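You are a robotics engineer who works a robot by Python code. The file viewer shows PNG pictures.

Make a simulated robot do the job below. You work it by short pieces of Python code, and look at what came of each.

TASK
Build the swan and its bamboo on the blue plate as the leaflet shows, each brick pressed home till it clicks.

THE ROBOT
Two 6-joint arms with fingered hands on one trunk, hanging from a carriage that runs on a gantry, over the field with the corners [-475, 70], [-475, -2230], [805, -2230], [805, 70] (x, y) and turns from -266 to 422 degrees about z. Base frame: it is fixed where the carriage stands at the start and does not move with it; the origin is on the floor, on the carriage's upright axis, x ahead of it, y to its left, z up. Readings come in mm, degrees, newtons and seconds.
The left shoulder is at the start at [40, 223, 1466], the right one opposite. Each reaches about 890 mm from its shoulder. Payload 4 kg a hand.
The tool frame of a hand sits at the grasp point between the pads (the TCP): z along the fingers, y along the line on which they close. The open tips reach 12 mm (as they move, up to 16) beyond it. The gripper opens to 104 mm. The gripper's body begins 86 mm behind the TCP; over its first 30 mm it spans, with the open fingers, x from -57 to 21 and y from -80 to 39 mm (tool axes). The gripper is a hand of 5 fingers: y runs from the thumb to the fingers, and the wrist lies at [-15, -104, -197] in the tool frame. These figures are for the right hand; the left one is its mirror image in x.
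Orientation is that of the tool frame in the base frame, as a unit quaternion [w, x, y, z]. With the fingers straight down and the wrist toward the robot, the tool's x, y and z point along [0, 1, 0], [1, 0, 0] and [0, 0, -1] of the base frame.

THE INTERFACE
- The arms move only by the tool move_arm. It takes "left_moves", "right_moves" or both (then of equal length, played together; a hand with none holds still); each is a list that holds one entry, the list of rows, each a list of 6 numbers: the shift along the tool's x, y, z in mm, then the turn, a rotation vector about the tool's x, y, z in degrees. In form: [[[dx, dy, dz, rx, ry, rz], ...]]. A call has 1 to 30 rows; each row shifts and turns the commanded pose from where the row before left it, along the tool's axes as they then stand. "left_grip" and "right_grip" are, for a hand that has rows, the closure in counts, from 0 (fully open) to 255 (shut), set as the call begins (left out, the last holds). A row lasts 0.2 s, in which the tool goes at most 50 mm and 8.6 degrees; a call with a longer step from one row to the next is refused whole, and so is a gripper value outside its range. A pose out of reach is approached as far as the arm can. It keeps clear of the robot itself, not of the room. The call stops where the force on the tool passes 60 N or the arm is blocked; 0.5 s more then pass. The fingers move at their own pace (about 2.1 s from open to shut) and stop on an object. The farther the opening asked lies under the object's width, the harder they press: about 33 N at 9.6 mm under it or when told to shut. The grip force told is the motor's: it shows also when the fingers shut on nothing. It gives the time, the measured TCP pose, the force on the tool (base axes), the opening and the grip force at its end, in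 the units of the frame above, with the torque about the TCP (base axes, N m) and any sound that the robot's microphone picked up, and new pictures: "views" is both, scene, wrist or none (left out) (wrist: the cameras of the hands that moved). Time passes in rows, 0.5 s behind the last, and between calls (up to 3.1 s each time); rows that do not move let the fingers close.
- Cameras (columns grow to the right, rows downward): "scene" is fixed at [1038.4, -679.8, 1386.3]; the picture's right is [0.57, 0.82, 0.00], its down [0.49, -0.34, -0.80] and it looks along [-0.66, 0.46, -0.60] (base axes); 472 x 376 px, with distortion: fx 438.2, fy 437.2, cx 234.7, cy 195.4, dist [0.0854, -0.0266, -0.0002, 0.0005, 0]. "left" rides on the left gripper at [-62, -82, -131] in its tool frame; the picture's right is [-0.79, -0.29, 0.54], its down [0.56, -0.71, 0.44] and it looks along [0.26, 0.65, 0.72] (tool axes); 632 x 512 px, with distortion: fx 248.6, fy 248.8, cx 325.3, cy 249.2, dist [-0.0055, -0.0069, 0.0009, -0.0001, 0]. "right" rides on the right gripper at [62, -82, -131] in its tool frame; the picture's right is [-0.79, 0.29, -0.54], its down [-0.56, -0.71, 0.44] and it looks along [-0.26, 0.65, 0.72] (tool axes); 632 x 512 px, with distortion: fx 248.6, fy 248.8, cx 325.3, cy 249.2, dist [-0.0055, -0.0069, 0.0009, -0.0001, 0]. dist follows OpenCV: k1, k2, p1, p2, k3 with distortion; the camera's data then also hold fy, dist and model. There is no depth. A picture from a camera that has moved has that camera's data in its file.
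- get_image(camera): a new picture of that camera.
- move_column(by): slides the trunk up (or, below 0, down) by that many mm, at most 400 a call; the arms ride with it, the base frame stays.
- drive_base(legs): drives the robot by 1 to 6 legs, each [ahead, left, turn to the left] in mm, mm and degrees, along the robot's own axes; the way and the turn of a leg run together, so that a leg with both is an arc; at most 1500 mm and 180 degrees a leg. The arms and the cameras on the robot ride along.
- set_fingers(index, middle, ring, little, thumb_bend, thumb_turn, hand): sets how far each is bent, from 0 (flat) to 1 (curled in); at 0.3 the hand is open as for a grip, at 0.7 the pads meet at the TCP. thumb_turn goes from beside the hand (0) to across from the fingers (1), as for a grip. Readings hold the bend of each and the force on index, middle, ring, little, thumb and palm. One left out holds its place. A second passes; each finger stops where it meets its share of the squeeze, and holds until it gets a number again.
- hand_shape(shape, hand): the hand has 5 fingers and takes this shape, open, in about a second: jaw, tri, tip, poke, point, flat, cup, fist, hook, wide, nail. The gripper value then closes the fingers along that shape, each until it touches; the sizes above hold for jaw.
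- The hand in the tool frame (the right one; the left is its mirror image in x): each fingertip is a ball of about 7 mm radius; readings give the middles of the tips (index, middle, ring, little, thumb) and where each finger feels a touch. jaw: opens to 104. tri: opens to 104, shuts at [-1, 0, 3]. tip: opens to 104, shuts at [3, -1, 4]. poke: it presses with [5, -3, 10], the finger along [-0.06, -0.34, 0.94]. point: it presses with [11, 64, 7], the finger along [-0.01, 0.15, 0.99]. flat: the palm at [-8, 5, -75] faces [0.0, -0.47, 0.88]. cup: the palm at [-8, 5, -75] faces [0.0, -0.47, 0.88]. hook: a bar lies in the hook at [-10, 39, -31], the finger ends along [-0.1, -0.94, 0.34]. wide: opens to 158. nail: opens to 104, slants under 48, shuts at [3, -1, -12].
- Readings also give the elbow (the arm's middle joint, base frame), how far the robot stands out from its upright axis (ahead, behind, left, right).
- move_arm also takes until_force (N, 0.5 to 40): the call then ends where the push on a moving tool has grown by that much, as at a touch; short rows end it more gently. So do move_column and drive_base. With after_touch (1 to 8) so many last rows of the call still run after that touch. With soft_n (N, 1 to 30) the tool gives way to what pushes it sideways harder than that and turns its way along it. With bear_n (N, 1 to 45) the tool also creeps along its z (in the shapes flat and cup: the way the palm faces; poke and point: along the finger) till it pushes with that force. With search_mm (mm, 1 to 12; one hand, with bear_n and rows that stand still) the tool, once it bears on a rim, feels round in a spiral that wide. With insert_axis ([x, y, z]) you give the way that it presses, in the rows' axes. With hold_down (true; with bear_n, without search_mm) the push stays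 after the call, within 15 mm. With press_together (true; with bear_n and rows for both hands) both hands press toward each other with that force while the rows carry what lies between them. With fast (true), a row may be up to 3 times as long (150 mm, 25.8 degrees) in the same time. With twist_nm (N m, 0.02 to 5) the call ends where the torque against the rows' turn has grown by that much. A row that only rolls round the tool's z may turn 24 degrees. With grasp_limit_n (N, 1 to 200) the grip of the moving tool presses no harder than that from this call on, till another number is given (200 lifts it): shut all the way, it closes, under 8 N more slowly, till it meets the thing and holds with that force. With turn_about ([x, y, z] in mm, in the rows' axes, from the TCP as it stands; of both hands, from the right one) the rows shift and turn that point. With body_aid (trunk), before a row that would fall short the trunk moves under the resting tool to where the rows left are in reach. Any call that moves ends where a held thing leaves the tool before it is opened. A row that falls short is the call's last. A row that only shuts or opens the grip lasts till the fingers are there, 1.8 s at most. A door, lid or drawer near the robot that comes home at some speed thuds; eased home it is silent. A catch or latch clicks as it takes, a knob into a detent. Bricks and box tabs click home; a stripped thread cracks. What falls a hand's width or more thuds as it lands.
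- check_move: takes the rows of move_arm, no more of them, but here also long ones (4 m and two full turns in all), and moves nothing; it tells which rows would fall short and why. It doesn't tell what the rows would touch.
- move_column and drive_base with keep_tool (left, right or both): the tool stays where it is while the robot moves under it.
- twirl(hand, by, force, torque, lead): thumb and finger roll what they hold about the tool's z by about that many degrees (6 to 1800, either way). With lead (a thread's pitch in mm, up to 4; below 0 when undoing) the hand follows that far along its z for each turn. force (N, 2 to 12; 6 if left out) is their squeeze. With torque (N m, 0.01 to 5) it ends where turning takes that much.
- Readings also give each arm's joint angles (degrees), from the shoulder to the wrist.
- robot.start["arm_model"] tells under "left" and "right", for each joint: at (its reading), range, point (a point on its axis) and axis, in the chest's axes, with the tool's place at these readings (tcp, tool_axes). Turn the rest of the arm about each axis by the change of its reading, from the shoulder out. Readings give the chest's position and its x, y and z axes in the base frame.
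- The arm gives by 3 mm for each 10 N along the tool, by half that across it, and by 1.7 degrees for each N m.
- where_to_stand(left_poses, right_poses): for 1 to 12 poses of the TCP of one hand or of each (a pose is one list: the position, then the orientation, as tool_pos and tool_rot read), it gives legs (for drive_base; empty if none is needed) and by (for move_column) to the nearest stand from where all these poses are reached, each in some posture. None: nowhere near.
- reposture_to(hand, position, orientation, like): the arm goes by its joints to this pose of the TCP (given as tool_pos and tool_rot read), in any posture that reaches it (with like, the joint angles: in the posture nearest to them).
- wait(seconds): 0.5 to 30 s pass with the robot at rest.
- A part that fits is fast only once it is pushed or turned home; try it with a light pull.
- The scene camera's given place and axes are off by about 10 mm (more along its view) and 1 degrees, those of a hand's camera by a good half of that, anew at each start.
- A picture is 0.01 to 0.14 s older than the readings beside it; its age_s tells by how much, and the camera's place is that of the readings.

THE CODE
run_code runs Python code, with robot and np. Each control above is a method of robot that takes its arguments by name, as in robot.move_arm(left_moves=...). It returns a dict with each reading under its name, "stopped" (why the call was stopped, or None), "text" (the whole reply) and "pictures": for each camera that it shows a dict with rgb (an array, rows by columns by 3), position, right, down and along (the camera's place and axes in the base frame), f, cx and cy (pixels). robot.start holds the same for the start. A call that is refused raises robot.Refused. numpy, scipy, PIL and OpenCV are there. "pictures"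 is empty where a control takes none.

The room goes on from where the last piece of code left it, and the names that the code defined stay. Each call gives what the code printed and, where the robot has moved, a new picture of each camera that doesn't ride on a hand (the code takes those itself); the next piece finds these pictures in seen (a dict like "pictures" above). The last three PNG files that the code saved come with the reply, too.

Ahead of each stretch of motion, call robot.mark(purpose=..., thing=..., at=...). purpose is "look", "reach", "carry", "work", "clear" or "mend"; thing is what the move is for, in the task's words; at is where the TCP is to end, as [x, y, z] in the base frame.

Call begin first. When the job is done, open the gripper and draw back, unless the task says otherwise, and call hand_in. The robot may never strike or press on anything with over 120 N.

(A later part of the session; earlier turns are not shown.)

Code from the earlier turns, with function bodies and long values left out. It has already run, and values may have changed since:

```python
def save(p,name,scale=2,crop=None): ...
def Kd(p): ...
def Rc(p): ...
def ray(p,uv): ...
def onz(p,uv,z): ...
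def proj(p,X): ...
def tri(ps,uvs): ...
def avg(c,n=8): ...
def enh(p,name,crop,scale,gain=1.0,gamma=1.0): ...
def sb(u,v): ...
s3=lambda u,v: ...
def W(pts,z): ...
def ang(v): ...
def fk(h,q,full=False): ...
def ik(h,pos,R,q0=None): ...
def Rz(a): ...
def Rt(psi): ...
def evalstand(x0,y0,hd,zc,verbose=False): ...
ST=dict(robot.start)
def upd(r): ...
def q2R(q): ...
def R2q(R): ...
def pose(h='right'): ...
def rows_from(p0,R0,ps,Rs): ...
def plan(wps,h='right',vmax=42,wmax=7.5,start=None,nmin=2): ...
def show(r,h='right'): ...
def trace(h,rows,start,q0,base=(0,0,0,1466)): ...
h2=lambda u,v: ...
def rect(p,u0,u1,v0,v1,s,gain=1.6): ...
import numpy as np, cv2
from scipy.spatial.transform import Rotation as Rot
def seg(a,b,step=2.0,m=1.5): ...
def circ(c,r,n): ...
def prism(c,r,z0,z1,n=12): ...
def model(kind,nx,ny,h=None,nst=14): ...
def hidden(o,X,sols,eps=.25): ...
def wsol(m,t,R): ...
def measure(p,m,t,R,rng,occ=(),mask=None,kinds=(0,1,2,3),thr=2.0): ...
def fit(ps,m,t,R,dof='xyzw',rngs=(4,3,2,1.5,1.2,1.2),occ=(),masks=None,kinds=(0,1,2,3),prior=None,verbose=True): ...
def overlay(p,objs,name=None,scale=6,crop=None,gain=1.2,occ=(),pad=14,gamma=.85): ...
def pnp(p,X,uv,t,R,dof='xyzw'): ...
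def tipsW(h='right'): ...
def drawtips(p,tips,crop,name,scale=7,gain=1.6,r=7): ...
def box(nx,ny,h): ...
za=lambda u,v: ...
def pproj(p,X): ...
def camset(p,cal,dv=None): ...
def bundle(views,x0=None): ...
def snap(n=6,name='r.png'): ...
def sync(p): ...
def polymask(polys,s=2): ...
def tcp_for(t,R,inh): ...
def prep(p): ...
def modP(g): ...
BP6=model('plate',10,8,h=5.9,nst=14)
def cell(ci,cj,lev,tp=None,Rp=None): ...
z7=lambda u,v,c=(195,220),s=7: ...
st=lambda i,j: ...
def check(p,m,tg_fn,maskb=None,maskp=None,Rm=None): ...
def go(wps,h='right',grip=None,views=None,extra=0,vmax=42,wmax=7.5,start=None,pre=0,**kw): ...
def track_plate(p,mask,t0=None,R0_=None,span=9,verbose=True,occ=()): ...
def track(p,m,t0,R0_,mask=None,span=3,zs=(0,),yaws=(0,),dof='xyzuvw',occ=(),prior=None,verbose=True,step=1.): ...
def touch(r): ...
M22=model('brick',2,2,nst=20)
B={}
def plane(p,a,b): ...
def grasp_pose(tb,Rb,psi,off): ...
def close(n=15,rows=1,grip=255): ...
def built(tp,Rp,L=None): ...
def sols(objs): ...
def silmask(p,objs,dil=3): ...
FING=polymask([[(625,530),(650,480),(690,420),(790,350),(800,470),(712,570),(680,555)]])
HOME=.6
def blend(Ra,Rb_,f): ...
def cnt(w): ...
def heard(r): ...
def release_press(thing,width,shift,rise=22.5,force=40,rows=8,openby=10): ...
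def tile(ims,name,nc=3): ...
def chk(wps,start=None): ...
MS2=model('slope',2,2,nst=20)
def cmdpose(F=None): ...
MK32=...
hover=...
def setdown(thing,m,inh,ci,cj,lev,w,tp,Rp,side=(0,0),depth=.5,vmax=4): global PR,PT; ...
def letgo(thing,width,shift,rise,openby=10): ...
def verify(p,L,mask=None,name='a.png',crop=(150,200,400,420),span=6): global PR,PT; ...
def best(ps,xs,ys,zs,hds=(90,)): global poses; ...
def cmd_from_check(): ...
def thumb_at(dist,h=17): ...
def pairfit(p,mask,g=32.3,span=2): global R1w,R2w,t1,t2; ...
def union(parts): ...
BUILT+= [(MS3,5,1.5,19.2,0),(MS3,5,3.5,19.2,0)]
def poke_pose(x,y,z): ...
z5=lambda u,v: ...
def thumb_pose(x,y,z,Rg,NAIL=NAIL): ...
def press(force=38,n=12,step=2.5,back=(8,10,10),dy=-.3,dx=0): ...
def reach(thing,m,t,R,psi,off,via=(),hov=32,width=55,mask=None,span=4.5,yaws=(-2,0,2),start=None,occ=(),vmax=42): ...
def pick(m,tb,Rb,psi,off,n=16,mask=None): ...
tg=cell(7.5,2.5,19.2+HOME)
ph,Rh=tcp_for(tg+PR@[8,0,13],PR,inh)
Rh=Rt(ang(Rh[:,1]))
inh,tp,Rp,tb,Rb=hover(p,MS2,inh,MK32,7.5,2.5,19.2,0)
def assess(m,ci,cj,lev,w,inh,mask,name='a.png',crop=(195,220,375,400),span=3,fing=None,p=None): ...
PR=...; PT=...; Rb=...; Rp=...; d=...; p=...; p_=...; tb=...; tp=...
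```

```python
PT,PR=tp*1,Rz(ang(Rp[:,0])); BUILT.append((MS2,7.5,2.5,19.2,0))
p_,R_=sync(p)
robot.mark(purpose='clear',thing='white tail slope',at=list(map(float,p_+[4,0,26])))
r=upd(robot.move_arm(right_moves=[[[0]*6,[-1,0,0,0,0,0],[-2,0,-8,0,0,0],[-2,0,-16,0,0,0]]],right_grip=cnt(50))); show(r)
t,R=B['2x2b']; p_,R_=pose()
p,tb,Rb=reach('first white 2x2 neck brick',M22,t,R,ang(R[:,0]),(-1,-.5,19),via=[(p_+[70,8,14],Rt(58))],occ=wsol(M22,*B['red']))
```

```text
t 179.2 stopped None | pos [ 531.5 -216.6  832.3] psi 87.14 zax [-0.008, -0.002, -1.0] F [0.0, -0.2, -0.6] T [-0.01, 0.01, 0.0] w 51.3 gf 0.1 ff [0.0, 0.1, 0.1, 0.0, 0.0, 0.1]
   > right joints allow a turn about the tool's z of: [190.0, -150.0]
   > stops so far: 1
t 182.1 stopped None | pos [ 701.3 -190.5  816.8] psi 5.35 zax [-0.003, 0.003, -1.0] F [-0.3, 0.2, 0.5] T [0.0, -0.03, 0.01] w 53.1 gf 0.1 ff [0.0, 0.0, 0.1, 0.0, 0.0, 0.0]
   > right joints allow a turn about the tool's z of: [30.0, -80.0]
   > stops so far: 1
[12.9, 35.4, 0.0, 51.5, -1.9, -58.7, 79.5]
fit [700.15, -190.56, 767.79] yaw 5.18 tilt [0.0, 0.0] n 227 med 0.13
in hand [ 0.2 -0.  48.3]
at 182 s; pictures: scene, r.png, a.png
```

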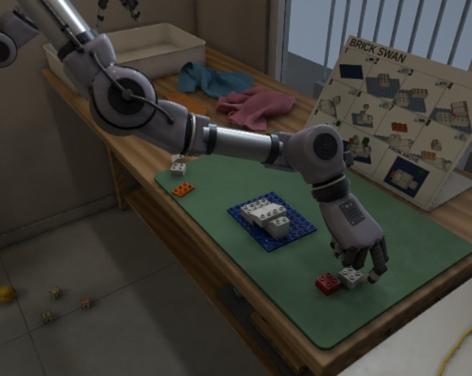

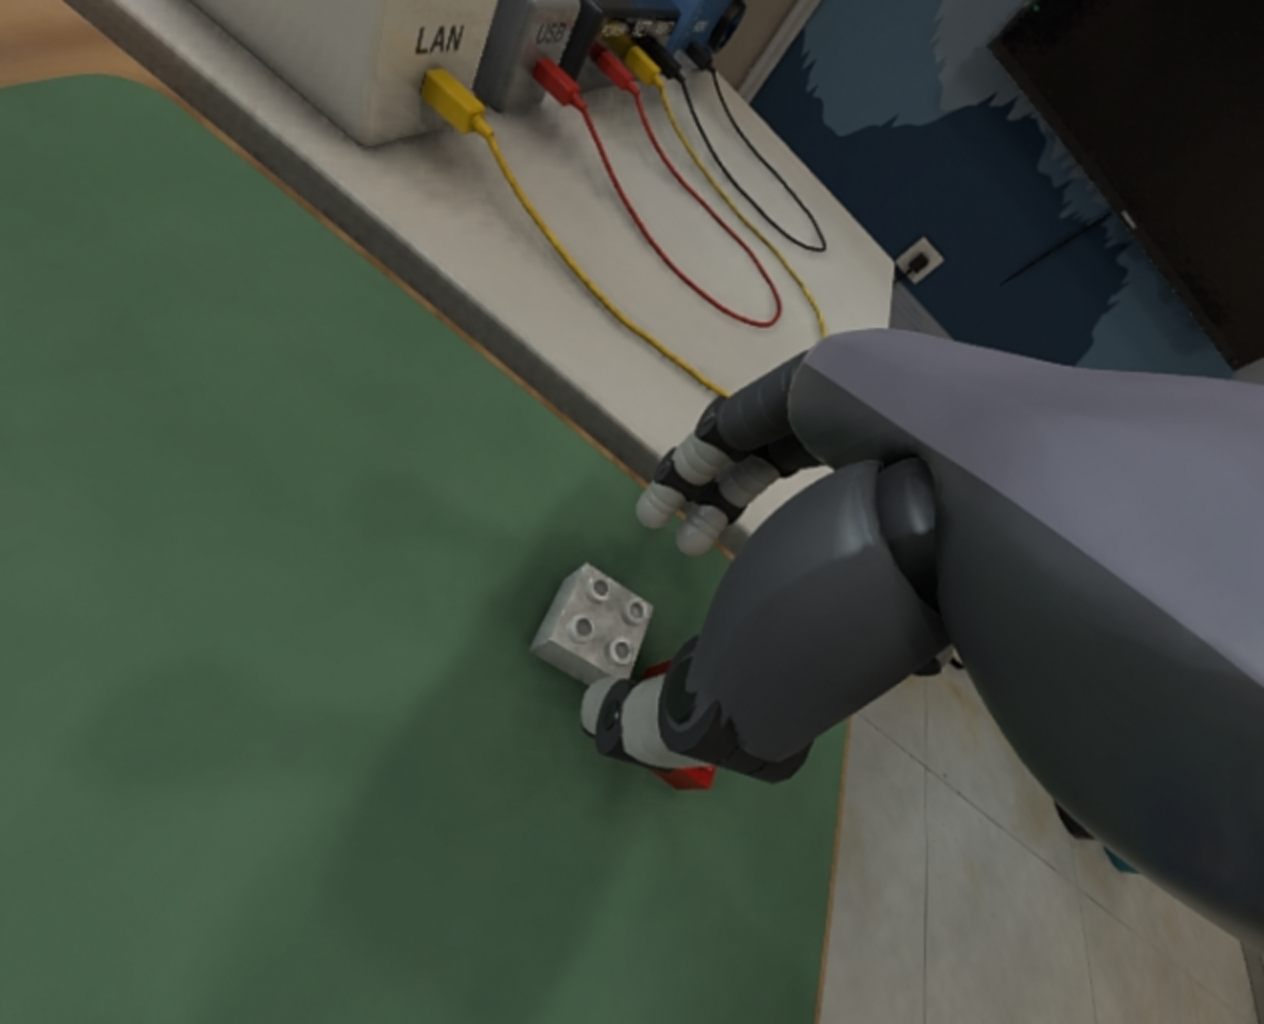

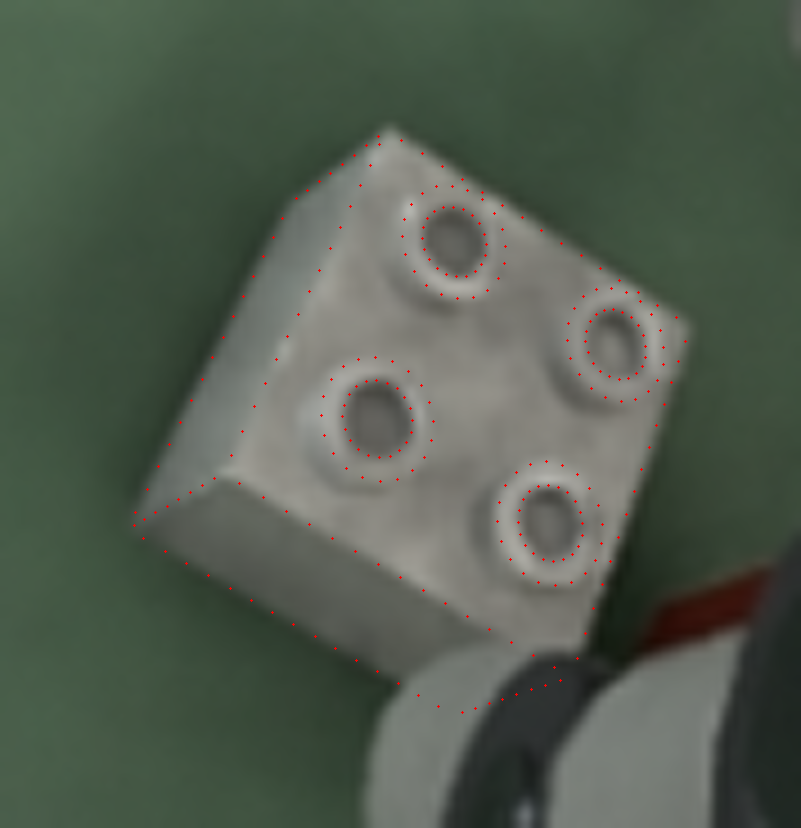

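```python
p_,R_,inh=pick(M22,tb,Rb,ang(Rb[:,0]),(-1.3,-.5,20.2),n=16)
tg=cell(2.5,2.5,19.2+HOME); ph,Rh=tcp_for(tg+PR@[-5,0,13],PR@Rz(90),inh); Rh=Rt(ang(Rh[:,1]))
robot.mark(purpose='carry',thing='first white 2x2 neck brick',at=list(map(float,ph+[5,0,-13])))
r=go([(p_+[-8,2,36],Rt(8)),((590,-200,856),Rt(42)),(ph+[25,0,26],Rt(82)),(ph,Rh)],extra=2,vmax=40)
p=snap()
inh,tp,Rp,tb,Rb=hover(p,M22,inh,MK32,2.5,2.5,19.2,90)
```

```text
t 183.2 stopped None | pos [ 700.6 -187.2  788.6] psi 5.43 zax [0.003, -0.006, -1.0] F [0.9, 0.2, 0.2] T [0.02, 0.0, -0.02] w 53.1 gf 0.1 ff [0.0, 0.0, 0.0, 0.1, 0.1, 0.0]
   > right joints allow a turn about the tool's z of: [20.0, -60.0]
   > stops so far: 1
t 184.9 stopped None | pos [ 700.5 -187.5  788.6] psi 5.43 zax [0.003, -0.006, -1.0] F [-0.7, 0.7, 1.0] T [0.0, -0.02, 0.01] w 27.2 gf 15.5 ff [2.5, 3.8, 0.1, 0.0, 6.5, 0.1]
   > right joints allow a turn about the tool's z of: [20.0, -60.0]
   > stops so far: 1
   tips [[6.9, 19.3, 4.3], [-9.7, 17.8, 4.3], [-25.4, -6.9, -55.6], [-41.7, -9.2, -63.4], [0.6, -24.7, 3.1]] touch [[7.2, 14.3, 3.9], [-9.7, 13.1, 4.0], None, None, [-0.7, -18.4, 3.0]] meanF [0.22, 0.02, -0.02]
fit [700.13, -189.88, 766.66] yaw 3.67 tilt [-0.2, -0.0] n 199 med 0.13
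in hand [-1.8 -1.5 20.7]
t 188.2 stopped None | pos [ 440.2 -211.7  828. ] psi 89.08 zax [0.0, 0.0, -1.0] F [-0.5, 0.6, 0.6] T [0.02, 0.02, 0.0] w 24.9 gf 15.6 ff [7.0, 9.0, 0.1, 0.1, 15.9, 0.1]
   > right joints allow a turn about the tool's z of: [140.0, -130.0]
   > stops so far: 1
fit [443.05, -213.13, 808.18] yaw 87.22 tilt [0.3, 0.3] n 184 med 0.13
in hand [-2.  -0.8 20.6]
fit [480.64, -199.47, 768.84] yaw -2.57 tilt [-0.2, -0.2] n 783 med 0.13
held - home [-4.8  0.8 13.8] rot [-0.6  0.5 -0.2]
at 188 s; pictures: scene, b.png, r.png, a.png
```

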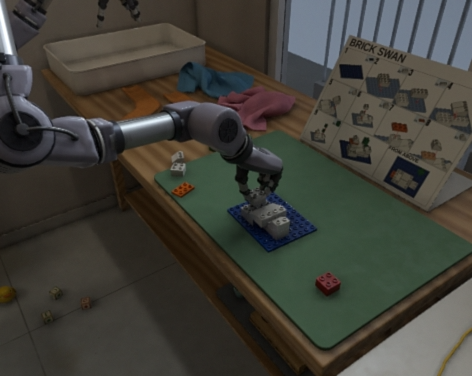

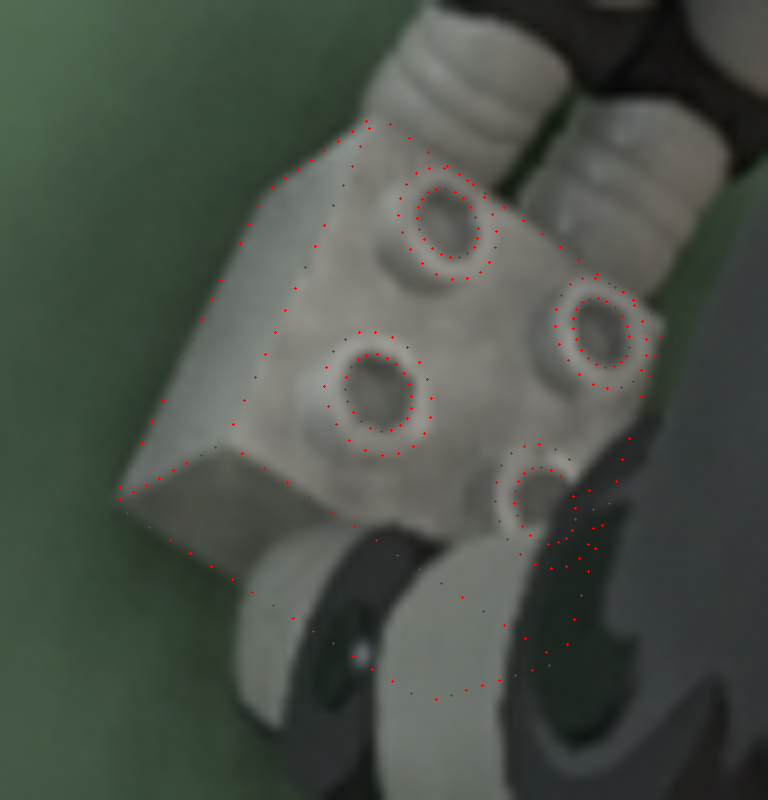

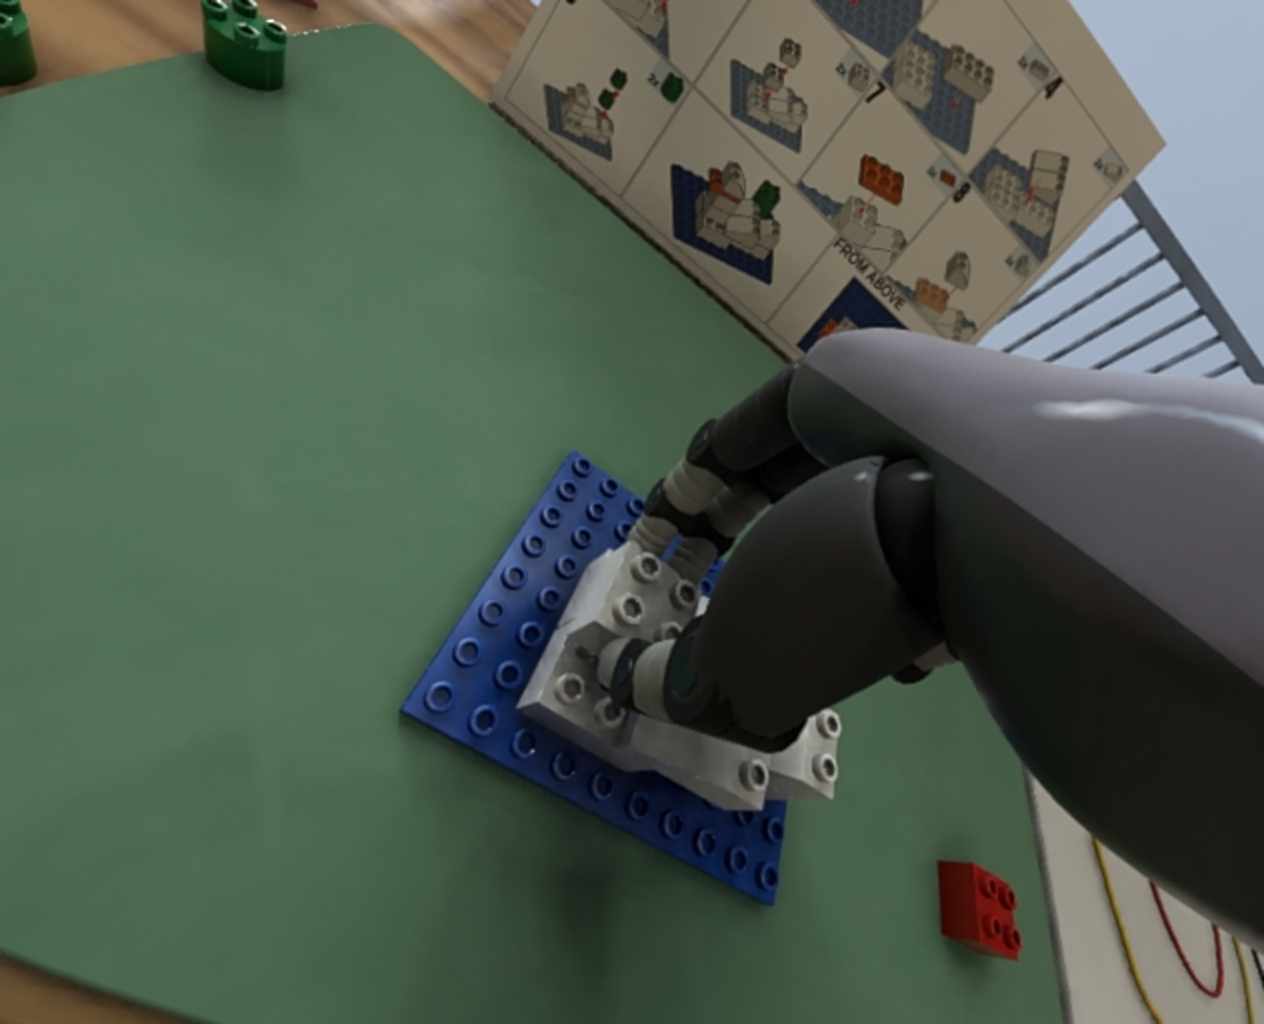

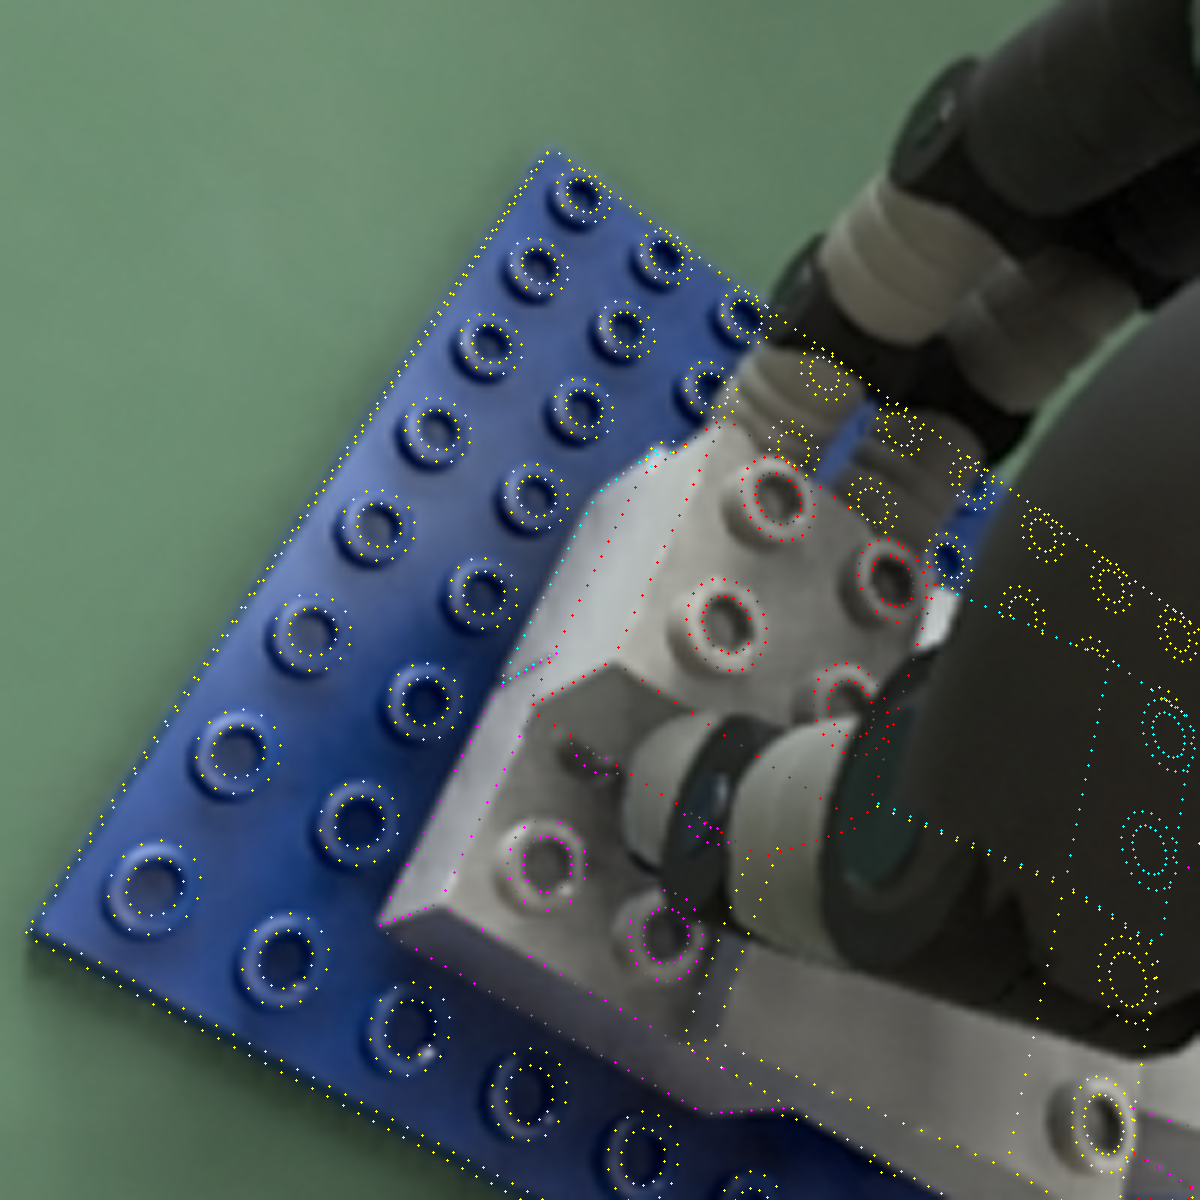

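```python
def grip_press(thing,depth=11.5,ry=0,n=200,dy=-1.5):
    p_,R_=pose(); robot.mark(purpose='work',thing=thing,at=list(map(float,p_-[0,0,3])))
    r=upd(robot.move_arm(right_moves=[[[0]*6]+[[0,dy/5,depth/5,0,ry/5,0]]*5+[[0]*6]*2+[[0,-dy/2,-(depth-1.5)/2,0,-ry/2,0]]*2],right_grip=255,grasp_limit_n=n)); show(r); touch(r); return r
r=setdown('first white 2x2 neck brick',M22,inh,2.5,2.5,19.2,90,tp,Rp,side=(-.6,0),depth=.6,vmax=4.5)
p,tp,Rp,tb,Rb,d,e=assess(M22,2.5,2.5,19.2,90,inh,MK32)
if np.abs(d[:2]).max()<1 and d[2]<3.8:
    PT,PR=tp*1,Rz(ang(Rp[:,0])); sync(p)
    r=grip_press('first white 2x2 neck brick',n=28)
    p,tp,Rp,tb,Rb,d,e=assess(M22,2.5,2.5,19.2,90,inh,MK32,name='b.png')
```

```text
t 189.2 stopped None | pos [ 445.3 -212.6  817. ] psi 89.54 zax [0.004, 0.01, -1.0] F [-0.5, -1.2, 6.6] T [-0.08, -0.03, -0.03] w 25.2 gf 16.4 ff [6.8, 8.5, 0.0, 0.1, 17.3, 0.1]
   > right joints allow a turn about the tool's z of: [150.0, -130.0]
   > stops so far: 1
   tips [[6.8, 17.6, 4.6], [-9.7, 17.8, 4.3], [-26.5, -4.8, -66.2], [-42.9, -7.6, -71.1], [-0.2, -22.8, 2.9]] touch [[6.3, 13.4, 3.6], [-10.5, 13.1, 4.3], None, None, [0.4, -18.2, 3.0]] meanF None
fit [448.31, -213.96, 796.06] yaw 87.51 tilt [0.1, 0.1] n 193 med 0.13
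fit [480.58, -199.55, 767.87] yaw -2.50 tilt [-0.1, -0.2] n 820 med 0.13
brick - home [0.4 0.3 2.6] rot [-0.4  0.1  0. ] in hand [-2.1 -1.1 20.2]
t 191.6 stopped None | pos [ 444.6 -212.   813.8] psi 89.54 zax [0.004, 0.01, -1.0] F [-2.1, -0.4, 1.5] T [0.03, -0.03, 0.03] w 21.2 gf 28.4 ff [12.3, 14.3, 0.0, 0.0, 27.0, 0.0]
   > right joints allow a turn about the tool's z of: [150.0, -130.0]
   > heard: click
   > stops so far: 1
   tips [[6.7, 17.4, 3.3], [-10.2, 17.5, 4.4], [-26.7, -3.6, -66.0], [-42.9, -7.6, -71.1], [-0.2, -22.8, 2.9]] touch [[7.1, 12.2, 2.4], [-10.0, 13.5, 2.7], None, None, [1.2, -19.1, 2.5]] meanF None
fit [448.22, -211.98, 792.07] yaw 87.71 tilt [0.3, -0.3] n 183 med 0.13
fit [480.55, -197.81, 767.1] yaw -2.42 tilt [0.1, -0.1] n 783 med 0.18
brick - home [ 0.3  0.5 -0.8] rot [0.2 0.2 0.1] in hand [-1.9 -1.3 20.3]
at 192 s; pictures: scene, a.png, b.png
```

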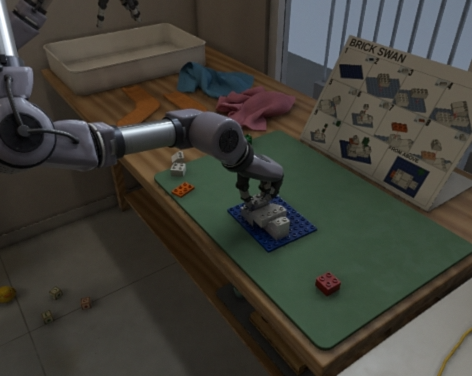

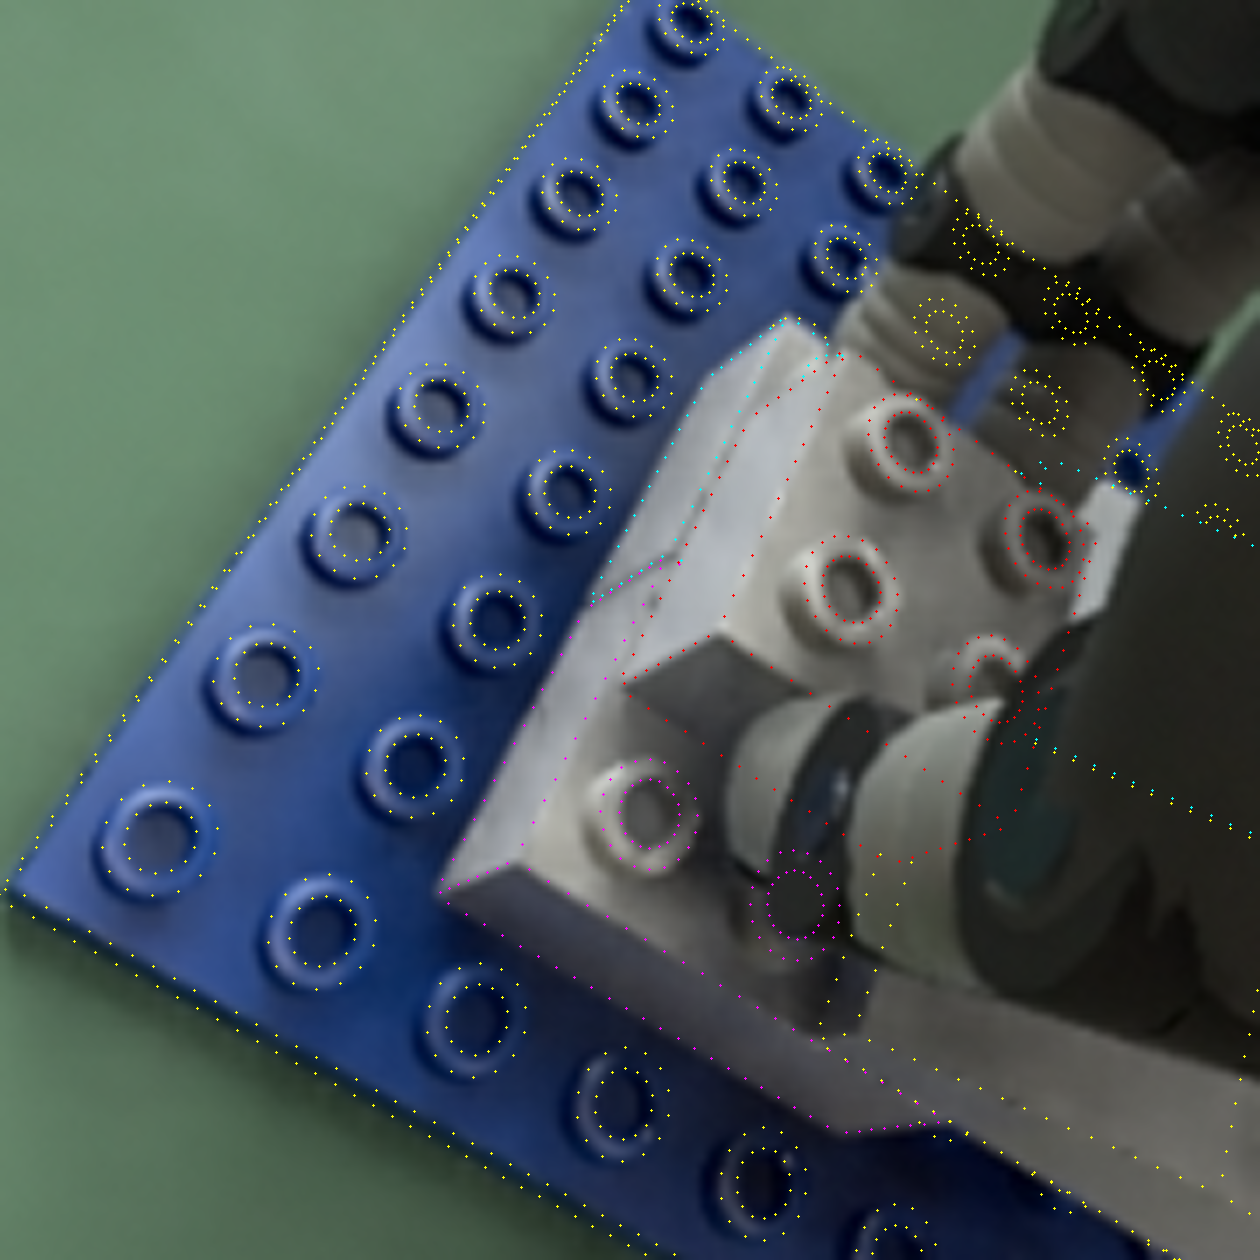

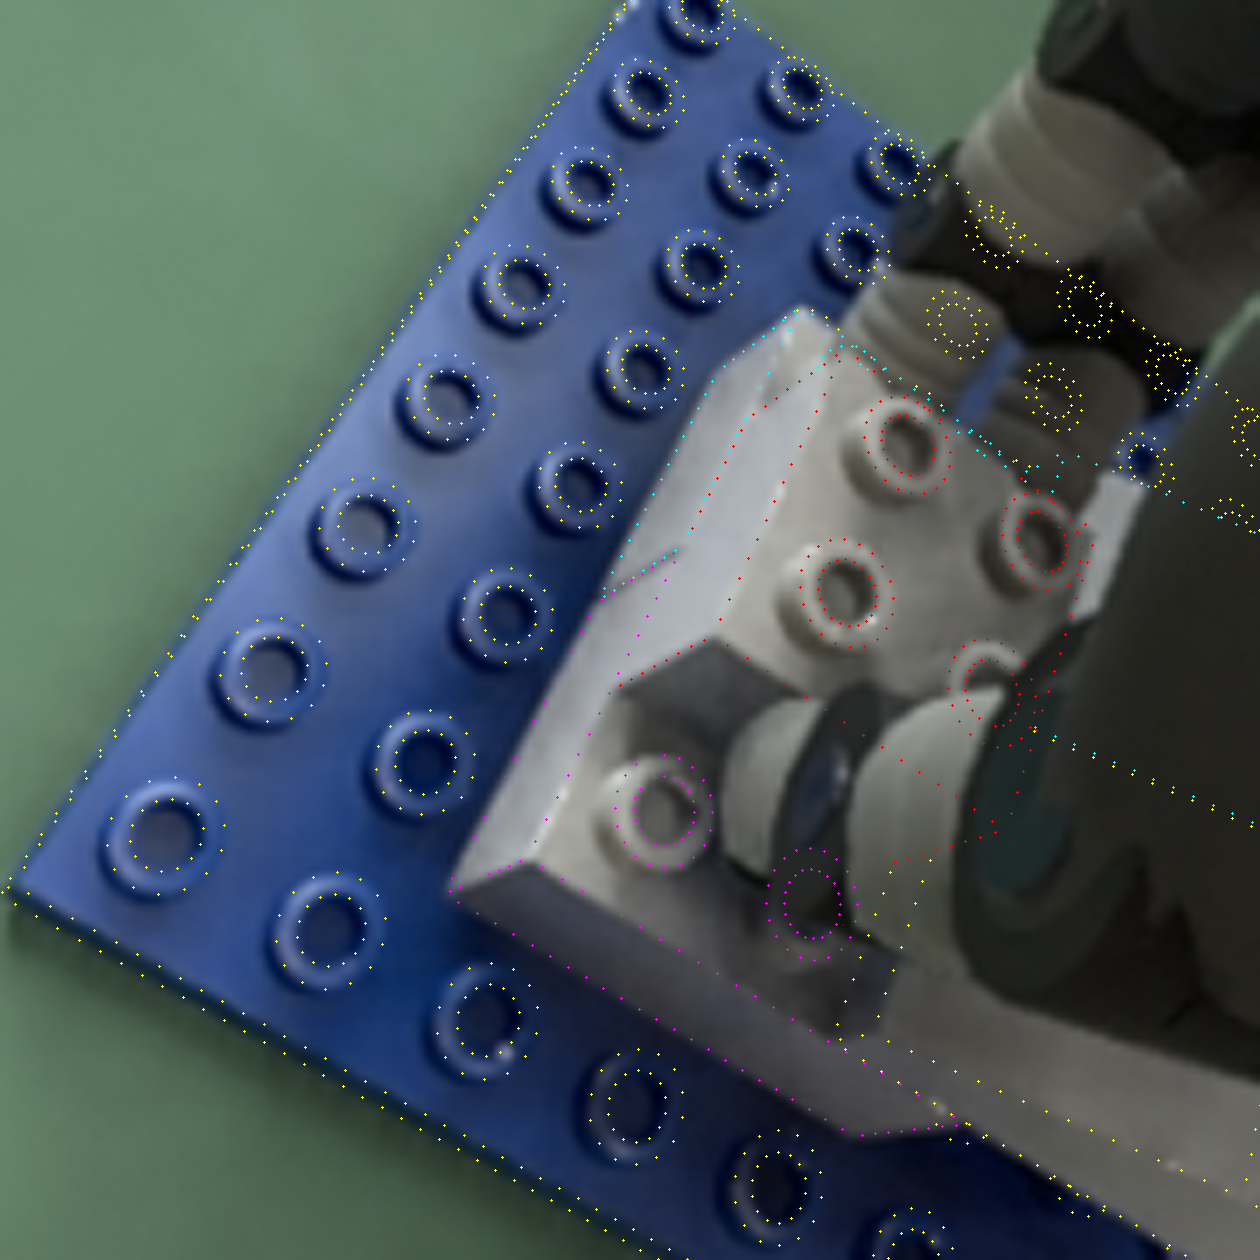

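```python
PT,PR=tp*1,Rz(ang(Rp[:,0])); BUILT.append((M22,2.5,2.5,19.2,0))
def clear(thing,up=24,w=50,side=(0,0)):
    p_,R_=pose(); robot.mark(purpose='clear',thing=thing,at=list(map(float,p_+[0,0,up])))
    r=upd(robot.move_arm(right_moves=[[[0]*6,[0,0,-.5,0,0,0],[side[0]/2,side[1]/2,-up*.3,0,0,0],[side[0]/2,side[1]/2,-up*.7,0,0,0]]],right_grip=cnt(w))); show(r); return r
sync(p); r=clear('first white 2x2 neck brick',up=30)
g3=[(196,-275,786,48),(196,-275,820,48),(272,-305,778,18),(272,-305,820,18),(137,-245,783,156),(137,-245,820,156),(150,-134,783,110),(150,-134,820,110),(180,-48,786,110),(448,-212,875,88),(448,-212,830,88),(531,-152,795,88),(531,-152,850,88)]
b=best(g3,[-130,-110,-90],[-620,-590,-560],[1367,1337]); evalstand(*b[1:],verbose=True)
```

```text
t 193.9 stopped None | pos [ 444.7 -214.9  842.8] psi 89.43 zax [0.004, 0.008, -1.0] F [-0.2, 0.1, 0.2] T [-0.01, -0.01, 0.0] w 49.9 gf 0.1 ff [0.0, 0.0, 0.1, 0.1, 0.0, 0.1]
   > right joints allow a turn about the tool's z of: [130.0, -120.0]
   > stops so far: 1
[(np.float64(8.5), -130, -560, 90, 1367), (np.float64(8.5), -130, -590, 90, 1367), (np.float64(8.2), -130, -620, 90, 1337), (np.float64(8.0), -130, -590, 90, 1337), (np.float64(7.9), -130, -560, 90, 1337)]
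(196, -275, 786, 48) [-29.5  -1.9   0.  106.2 -32.3 -51.5  55.4] 0.0 9
(196, -275, 820, 48) [-30.4  -2.5   0.  113.5 -30.3 -56.8  51.1] 0.0 8
(272, -305, 778, 18) [-27.8   6.6   0.  102.1 -32.5 -67.5  86.5] 0.0 18
(272, -305, 820, 18) [-29.3   7.6   0.  111.  -30.4 -74.1  82.9] 0.0 18
(137, -245, 783, 156) [-17.1  19.4   0.  107.1  51.8 -72.  -66.1] 0.0 22
(137, -245, 820, 156) [-18.5  22.4   0.  114.4  52.9 -74.3 -60.2] 0.0 15
(150, -134, 783, 110) [ -7.9   8.    0.   97.9  21.6 -55.2 -23.2] 0.0 19
(150, -134, 820, 110) [ -8.6   9.    0.  105.   21.  -61.1 -20.2] 0.0 20
(180, -48, 786, 110) [  7.3  10.5   0.   81.6  26.1 -55.  -26.6] 0.0 22
(448, -212, 875, 88) [-40.4  68.6   0.   97.4  41.1 -17.3  29.7] 0.0 26
(448, -212, 830, 88) [-28.5  55.8   0.   91.2  50.8 -25.3   6.5] 0.0 37
(531, -152, 795, 88) [  5.8  46.7   0.   53.4  74.1 -39.2 -39.8] 0.0 36
(531, -152, 850, 88) [ -4.1  54.3   0.   68.7  72.6 -38.9 -24.7] 0.0 52
at 194 s; pictures: scene
```

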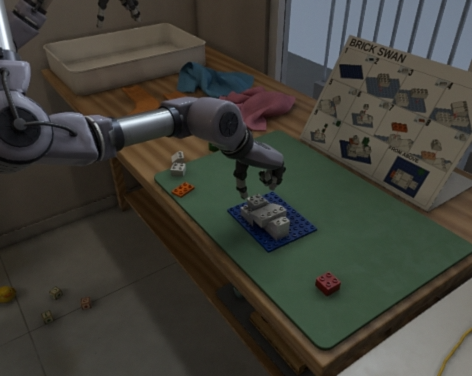

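```python
t,R=B['2x2a']
robot.mark(purpose='reach',thing='second white 2x2 neck brick',at=[t[0],t[1],784.])
r=upd(robot.drive_base(legs=[[27,128,0]])); show(r); print(ST['robot x, y, heading'])
if not r['stopped']:
    p,tb,Rb=reach('second white 2x2 neck brick',M22,t,R,ang(R[:,0]),(-1.3,-.5,17),via=[((245,-240,834),Rt(62))])
    p2x2=p
```

```text
t 195.5 stopped None | pos [ 316.4 -186.2  842.5] psi 89.43 zax [0.004, 0.008, -1.0] F [-0.2, 0.4, 0.4] T [0.02, -0.02, 0.01] w 49.9 gf 0.1 ff [0.0, 0.1, 0.0, 0.0, 0.0, 0.1]
   > stops so far: 1
[-122.4, -573.5, 90.3]
t 197.5 stopped None | pos [ 193.5 -272.5  815.3] psi 47.8 zax [-0.001, -0.002, -1.0] F [0.3, 0.4, 0.5] T [-0.02, 0.01, 0.01] w 53.8 gf 0.0 ff [0.0, 0.1, 0.0, 0.0, 0.0, 0.0]
   > right joints allow a turn about the tool's z of: [90.0, -170.0]
   > stops so far: 1
[-28.0, -3.9, 0.0, 111.5, -31.6, -57.3, 50.9]
fit [196.73, -273.81, 766.58] yaw 48.77 tilt [0.0, 0.0] n 237 med 0.13
in hand [-0.8  1.6 48.1]
at 198 s; pictures: scene, r.png, a.png
```

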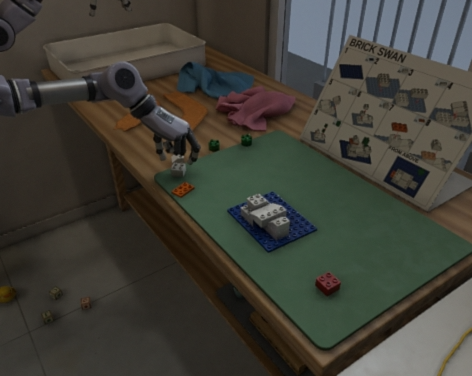

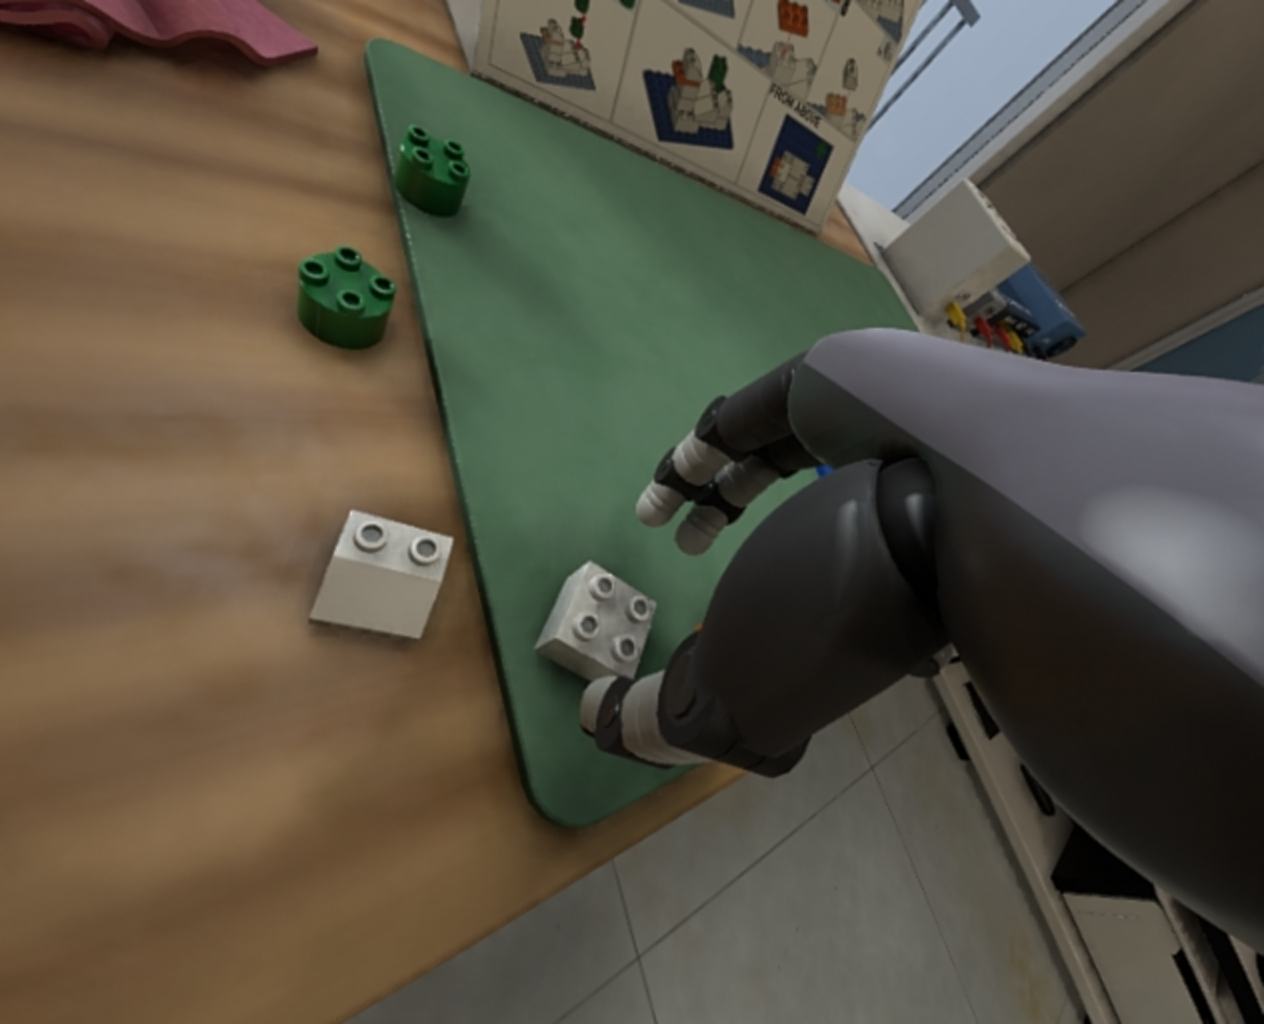

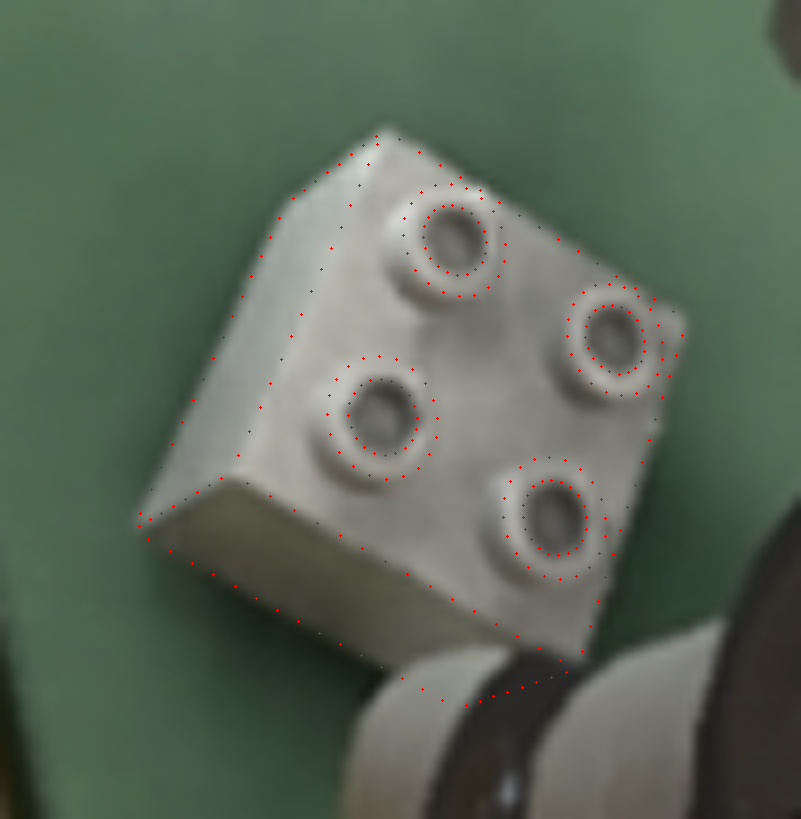

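```python
B['sA']=track(p2x2,MS2,np.array([138,-245,762.]),Rz(65.6),span=6,step=1.5,zs=(-2,0,2),dof='xyzw')
p_,R_,inh=pick(M22,tb,Rb,ang(Rb[:,0]),(-1.3,-.5,17),n=18)
tg=cell(2.5,2.5,38.4+HOME); ph,Rh=tcp_for(tg+[0,0,13],PR,inh); Rh=Rt(ang(Rh[:,1]))
robot.mark(purpose='carry',thing='second white 2x2 neck brick',at=list(map(float,ph+[0,0,-13])))
r=go([(p_+[10,2,30],Rt(46)),((330,-240,846),Rt(20)),(ph+[-30,-6,9],Rt(0)),(ph,Rh)],extra=2,vmax=40); print(ST['right_joint angles'])
p=snap()
inh,tp,Rp,tb,Rb=hover(p,M22,inh,MK32,2.5,2.5,38.4,0,crop=(175,220,395,440))
```

```text
fit [132.19, -239.86, 756.58] yaw 65.93 tilt [0.0, 0.0] n 136 med 0.13
t 198.8 stopped None | pos [ 194.4 -271.9  785.6] psi 48.63 zax [0.003, -0.003, -1.0] F [1.1, 0.4, -0.2] T [0.03, 0.02, 0.01] w 53.8 gf 0.0 ff [0.1, 0.0, 0.1, 0.1, 0.0, 0.1]
   > right joints allow a turn about the tool's z of: [100.0, -170.0]
   > stops so far: 1
t 200.5 stopped None | pos [ 194.4 -271.9  785.7] psi 48.67 zax [0.0, -0.004, -1.0] F [0.1, 0.4, 0.3] T [-0.01, -0.01, -0.03] w 26.4 gf 17.9 ff [5.3, 6.5, 0.0, 0.0, 11.8, 0.1]
   > right joints allow a turn about the tool's z of: [100.0, -170.0]
   > stops so far: 1
   tips [[7.0, 20.3, 4.2], [-9.9, 20.2, 3.8], [-26.1, -7.0, -58.0], [-41.7, -9.2, -64.0], [0.6, -21.9, 3.1]] touch [[7.3, 15.7, 4.2], [-10.2, 14.9, 4.2], None, None, [0.0, -16.6, 2.7]] meanF [0.26, -0.05, -0.05]
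fit [197.08, -273.25, 768.13] yaw 47.97 tilt [0.1, 0.7] n 207 med 0.13
in hand [-0.7 -0.1 17.2]
t 203.0 stopped None | pos [ 446.3 -212.3  842.7] psi -1.94 zax [-0.001, 0.007, -1.0] F [0.0, -0.1, -0.7] T [0.01, -0.02, 0.03] w 24.6 gf 17.9 ff [8.2, 9.3, 0.1, 0.0, 17.6, 0.0]
   > right joints allow a turn about the tool's z of: [100.0, -90.0]
   > stops so far: 1
[-5.9, 30.6, 0.0, 88.1, -6.4, -84.4, 95.7]
fit [448.6, -211.99, 825.05] yaw -3.11 tilt [0.4, -1.0] n 201 med 0.13
in hand [-0.6  0.4 17.8]
fit [481.6, -201.21, 768.29] yaw -2.50 tilt [-0.1, 0.1] n 1032 med 0.13
held - home [-0.4  3.7 11.9] rot [ 1.   0.5 -0.6]
at 203 s; pictures: scene, b.png, r.png, a.png
```

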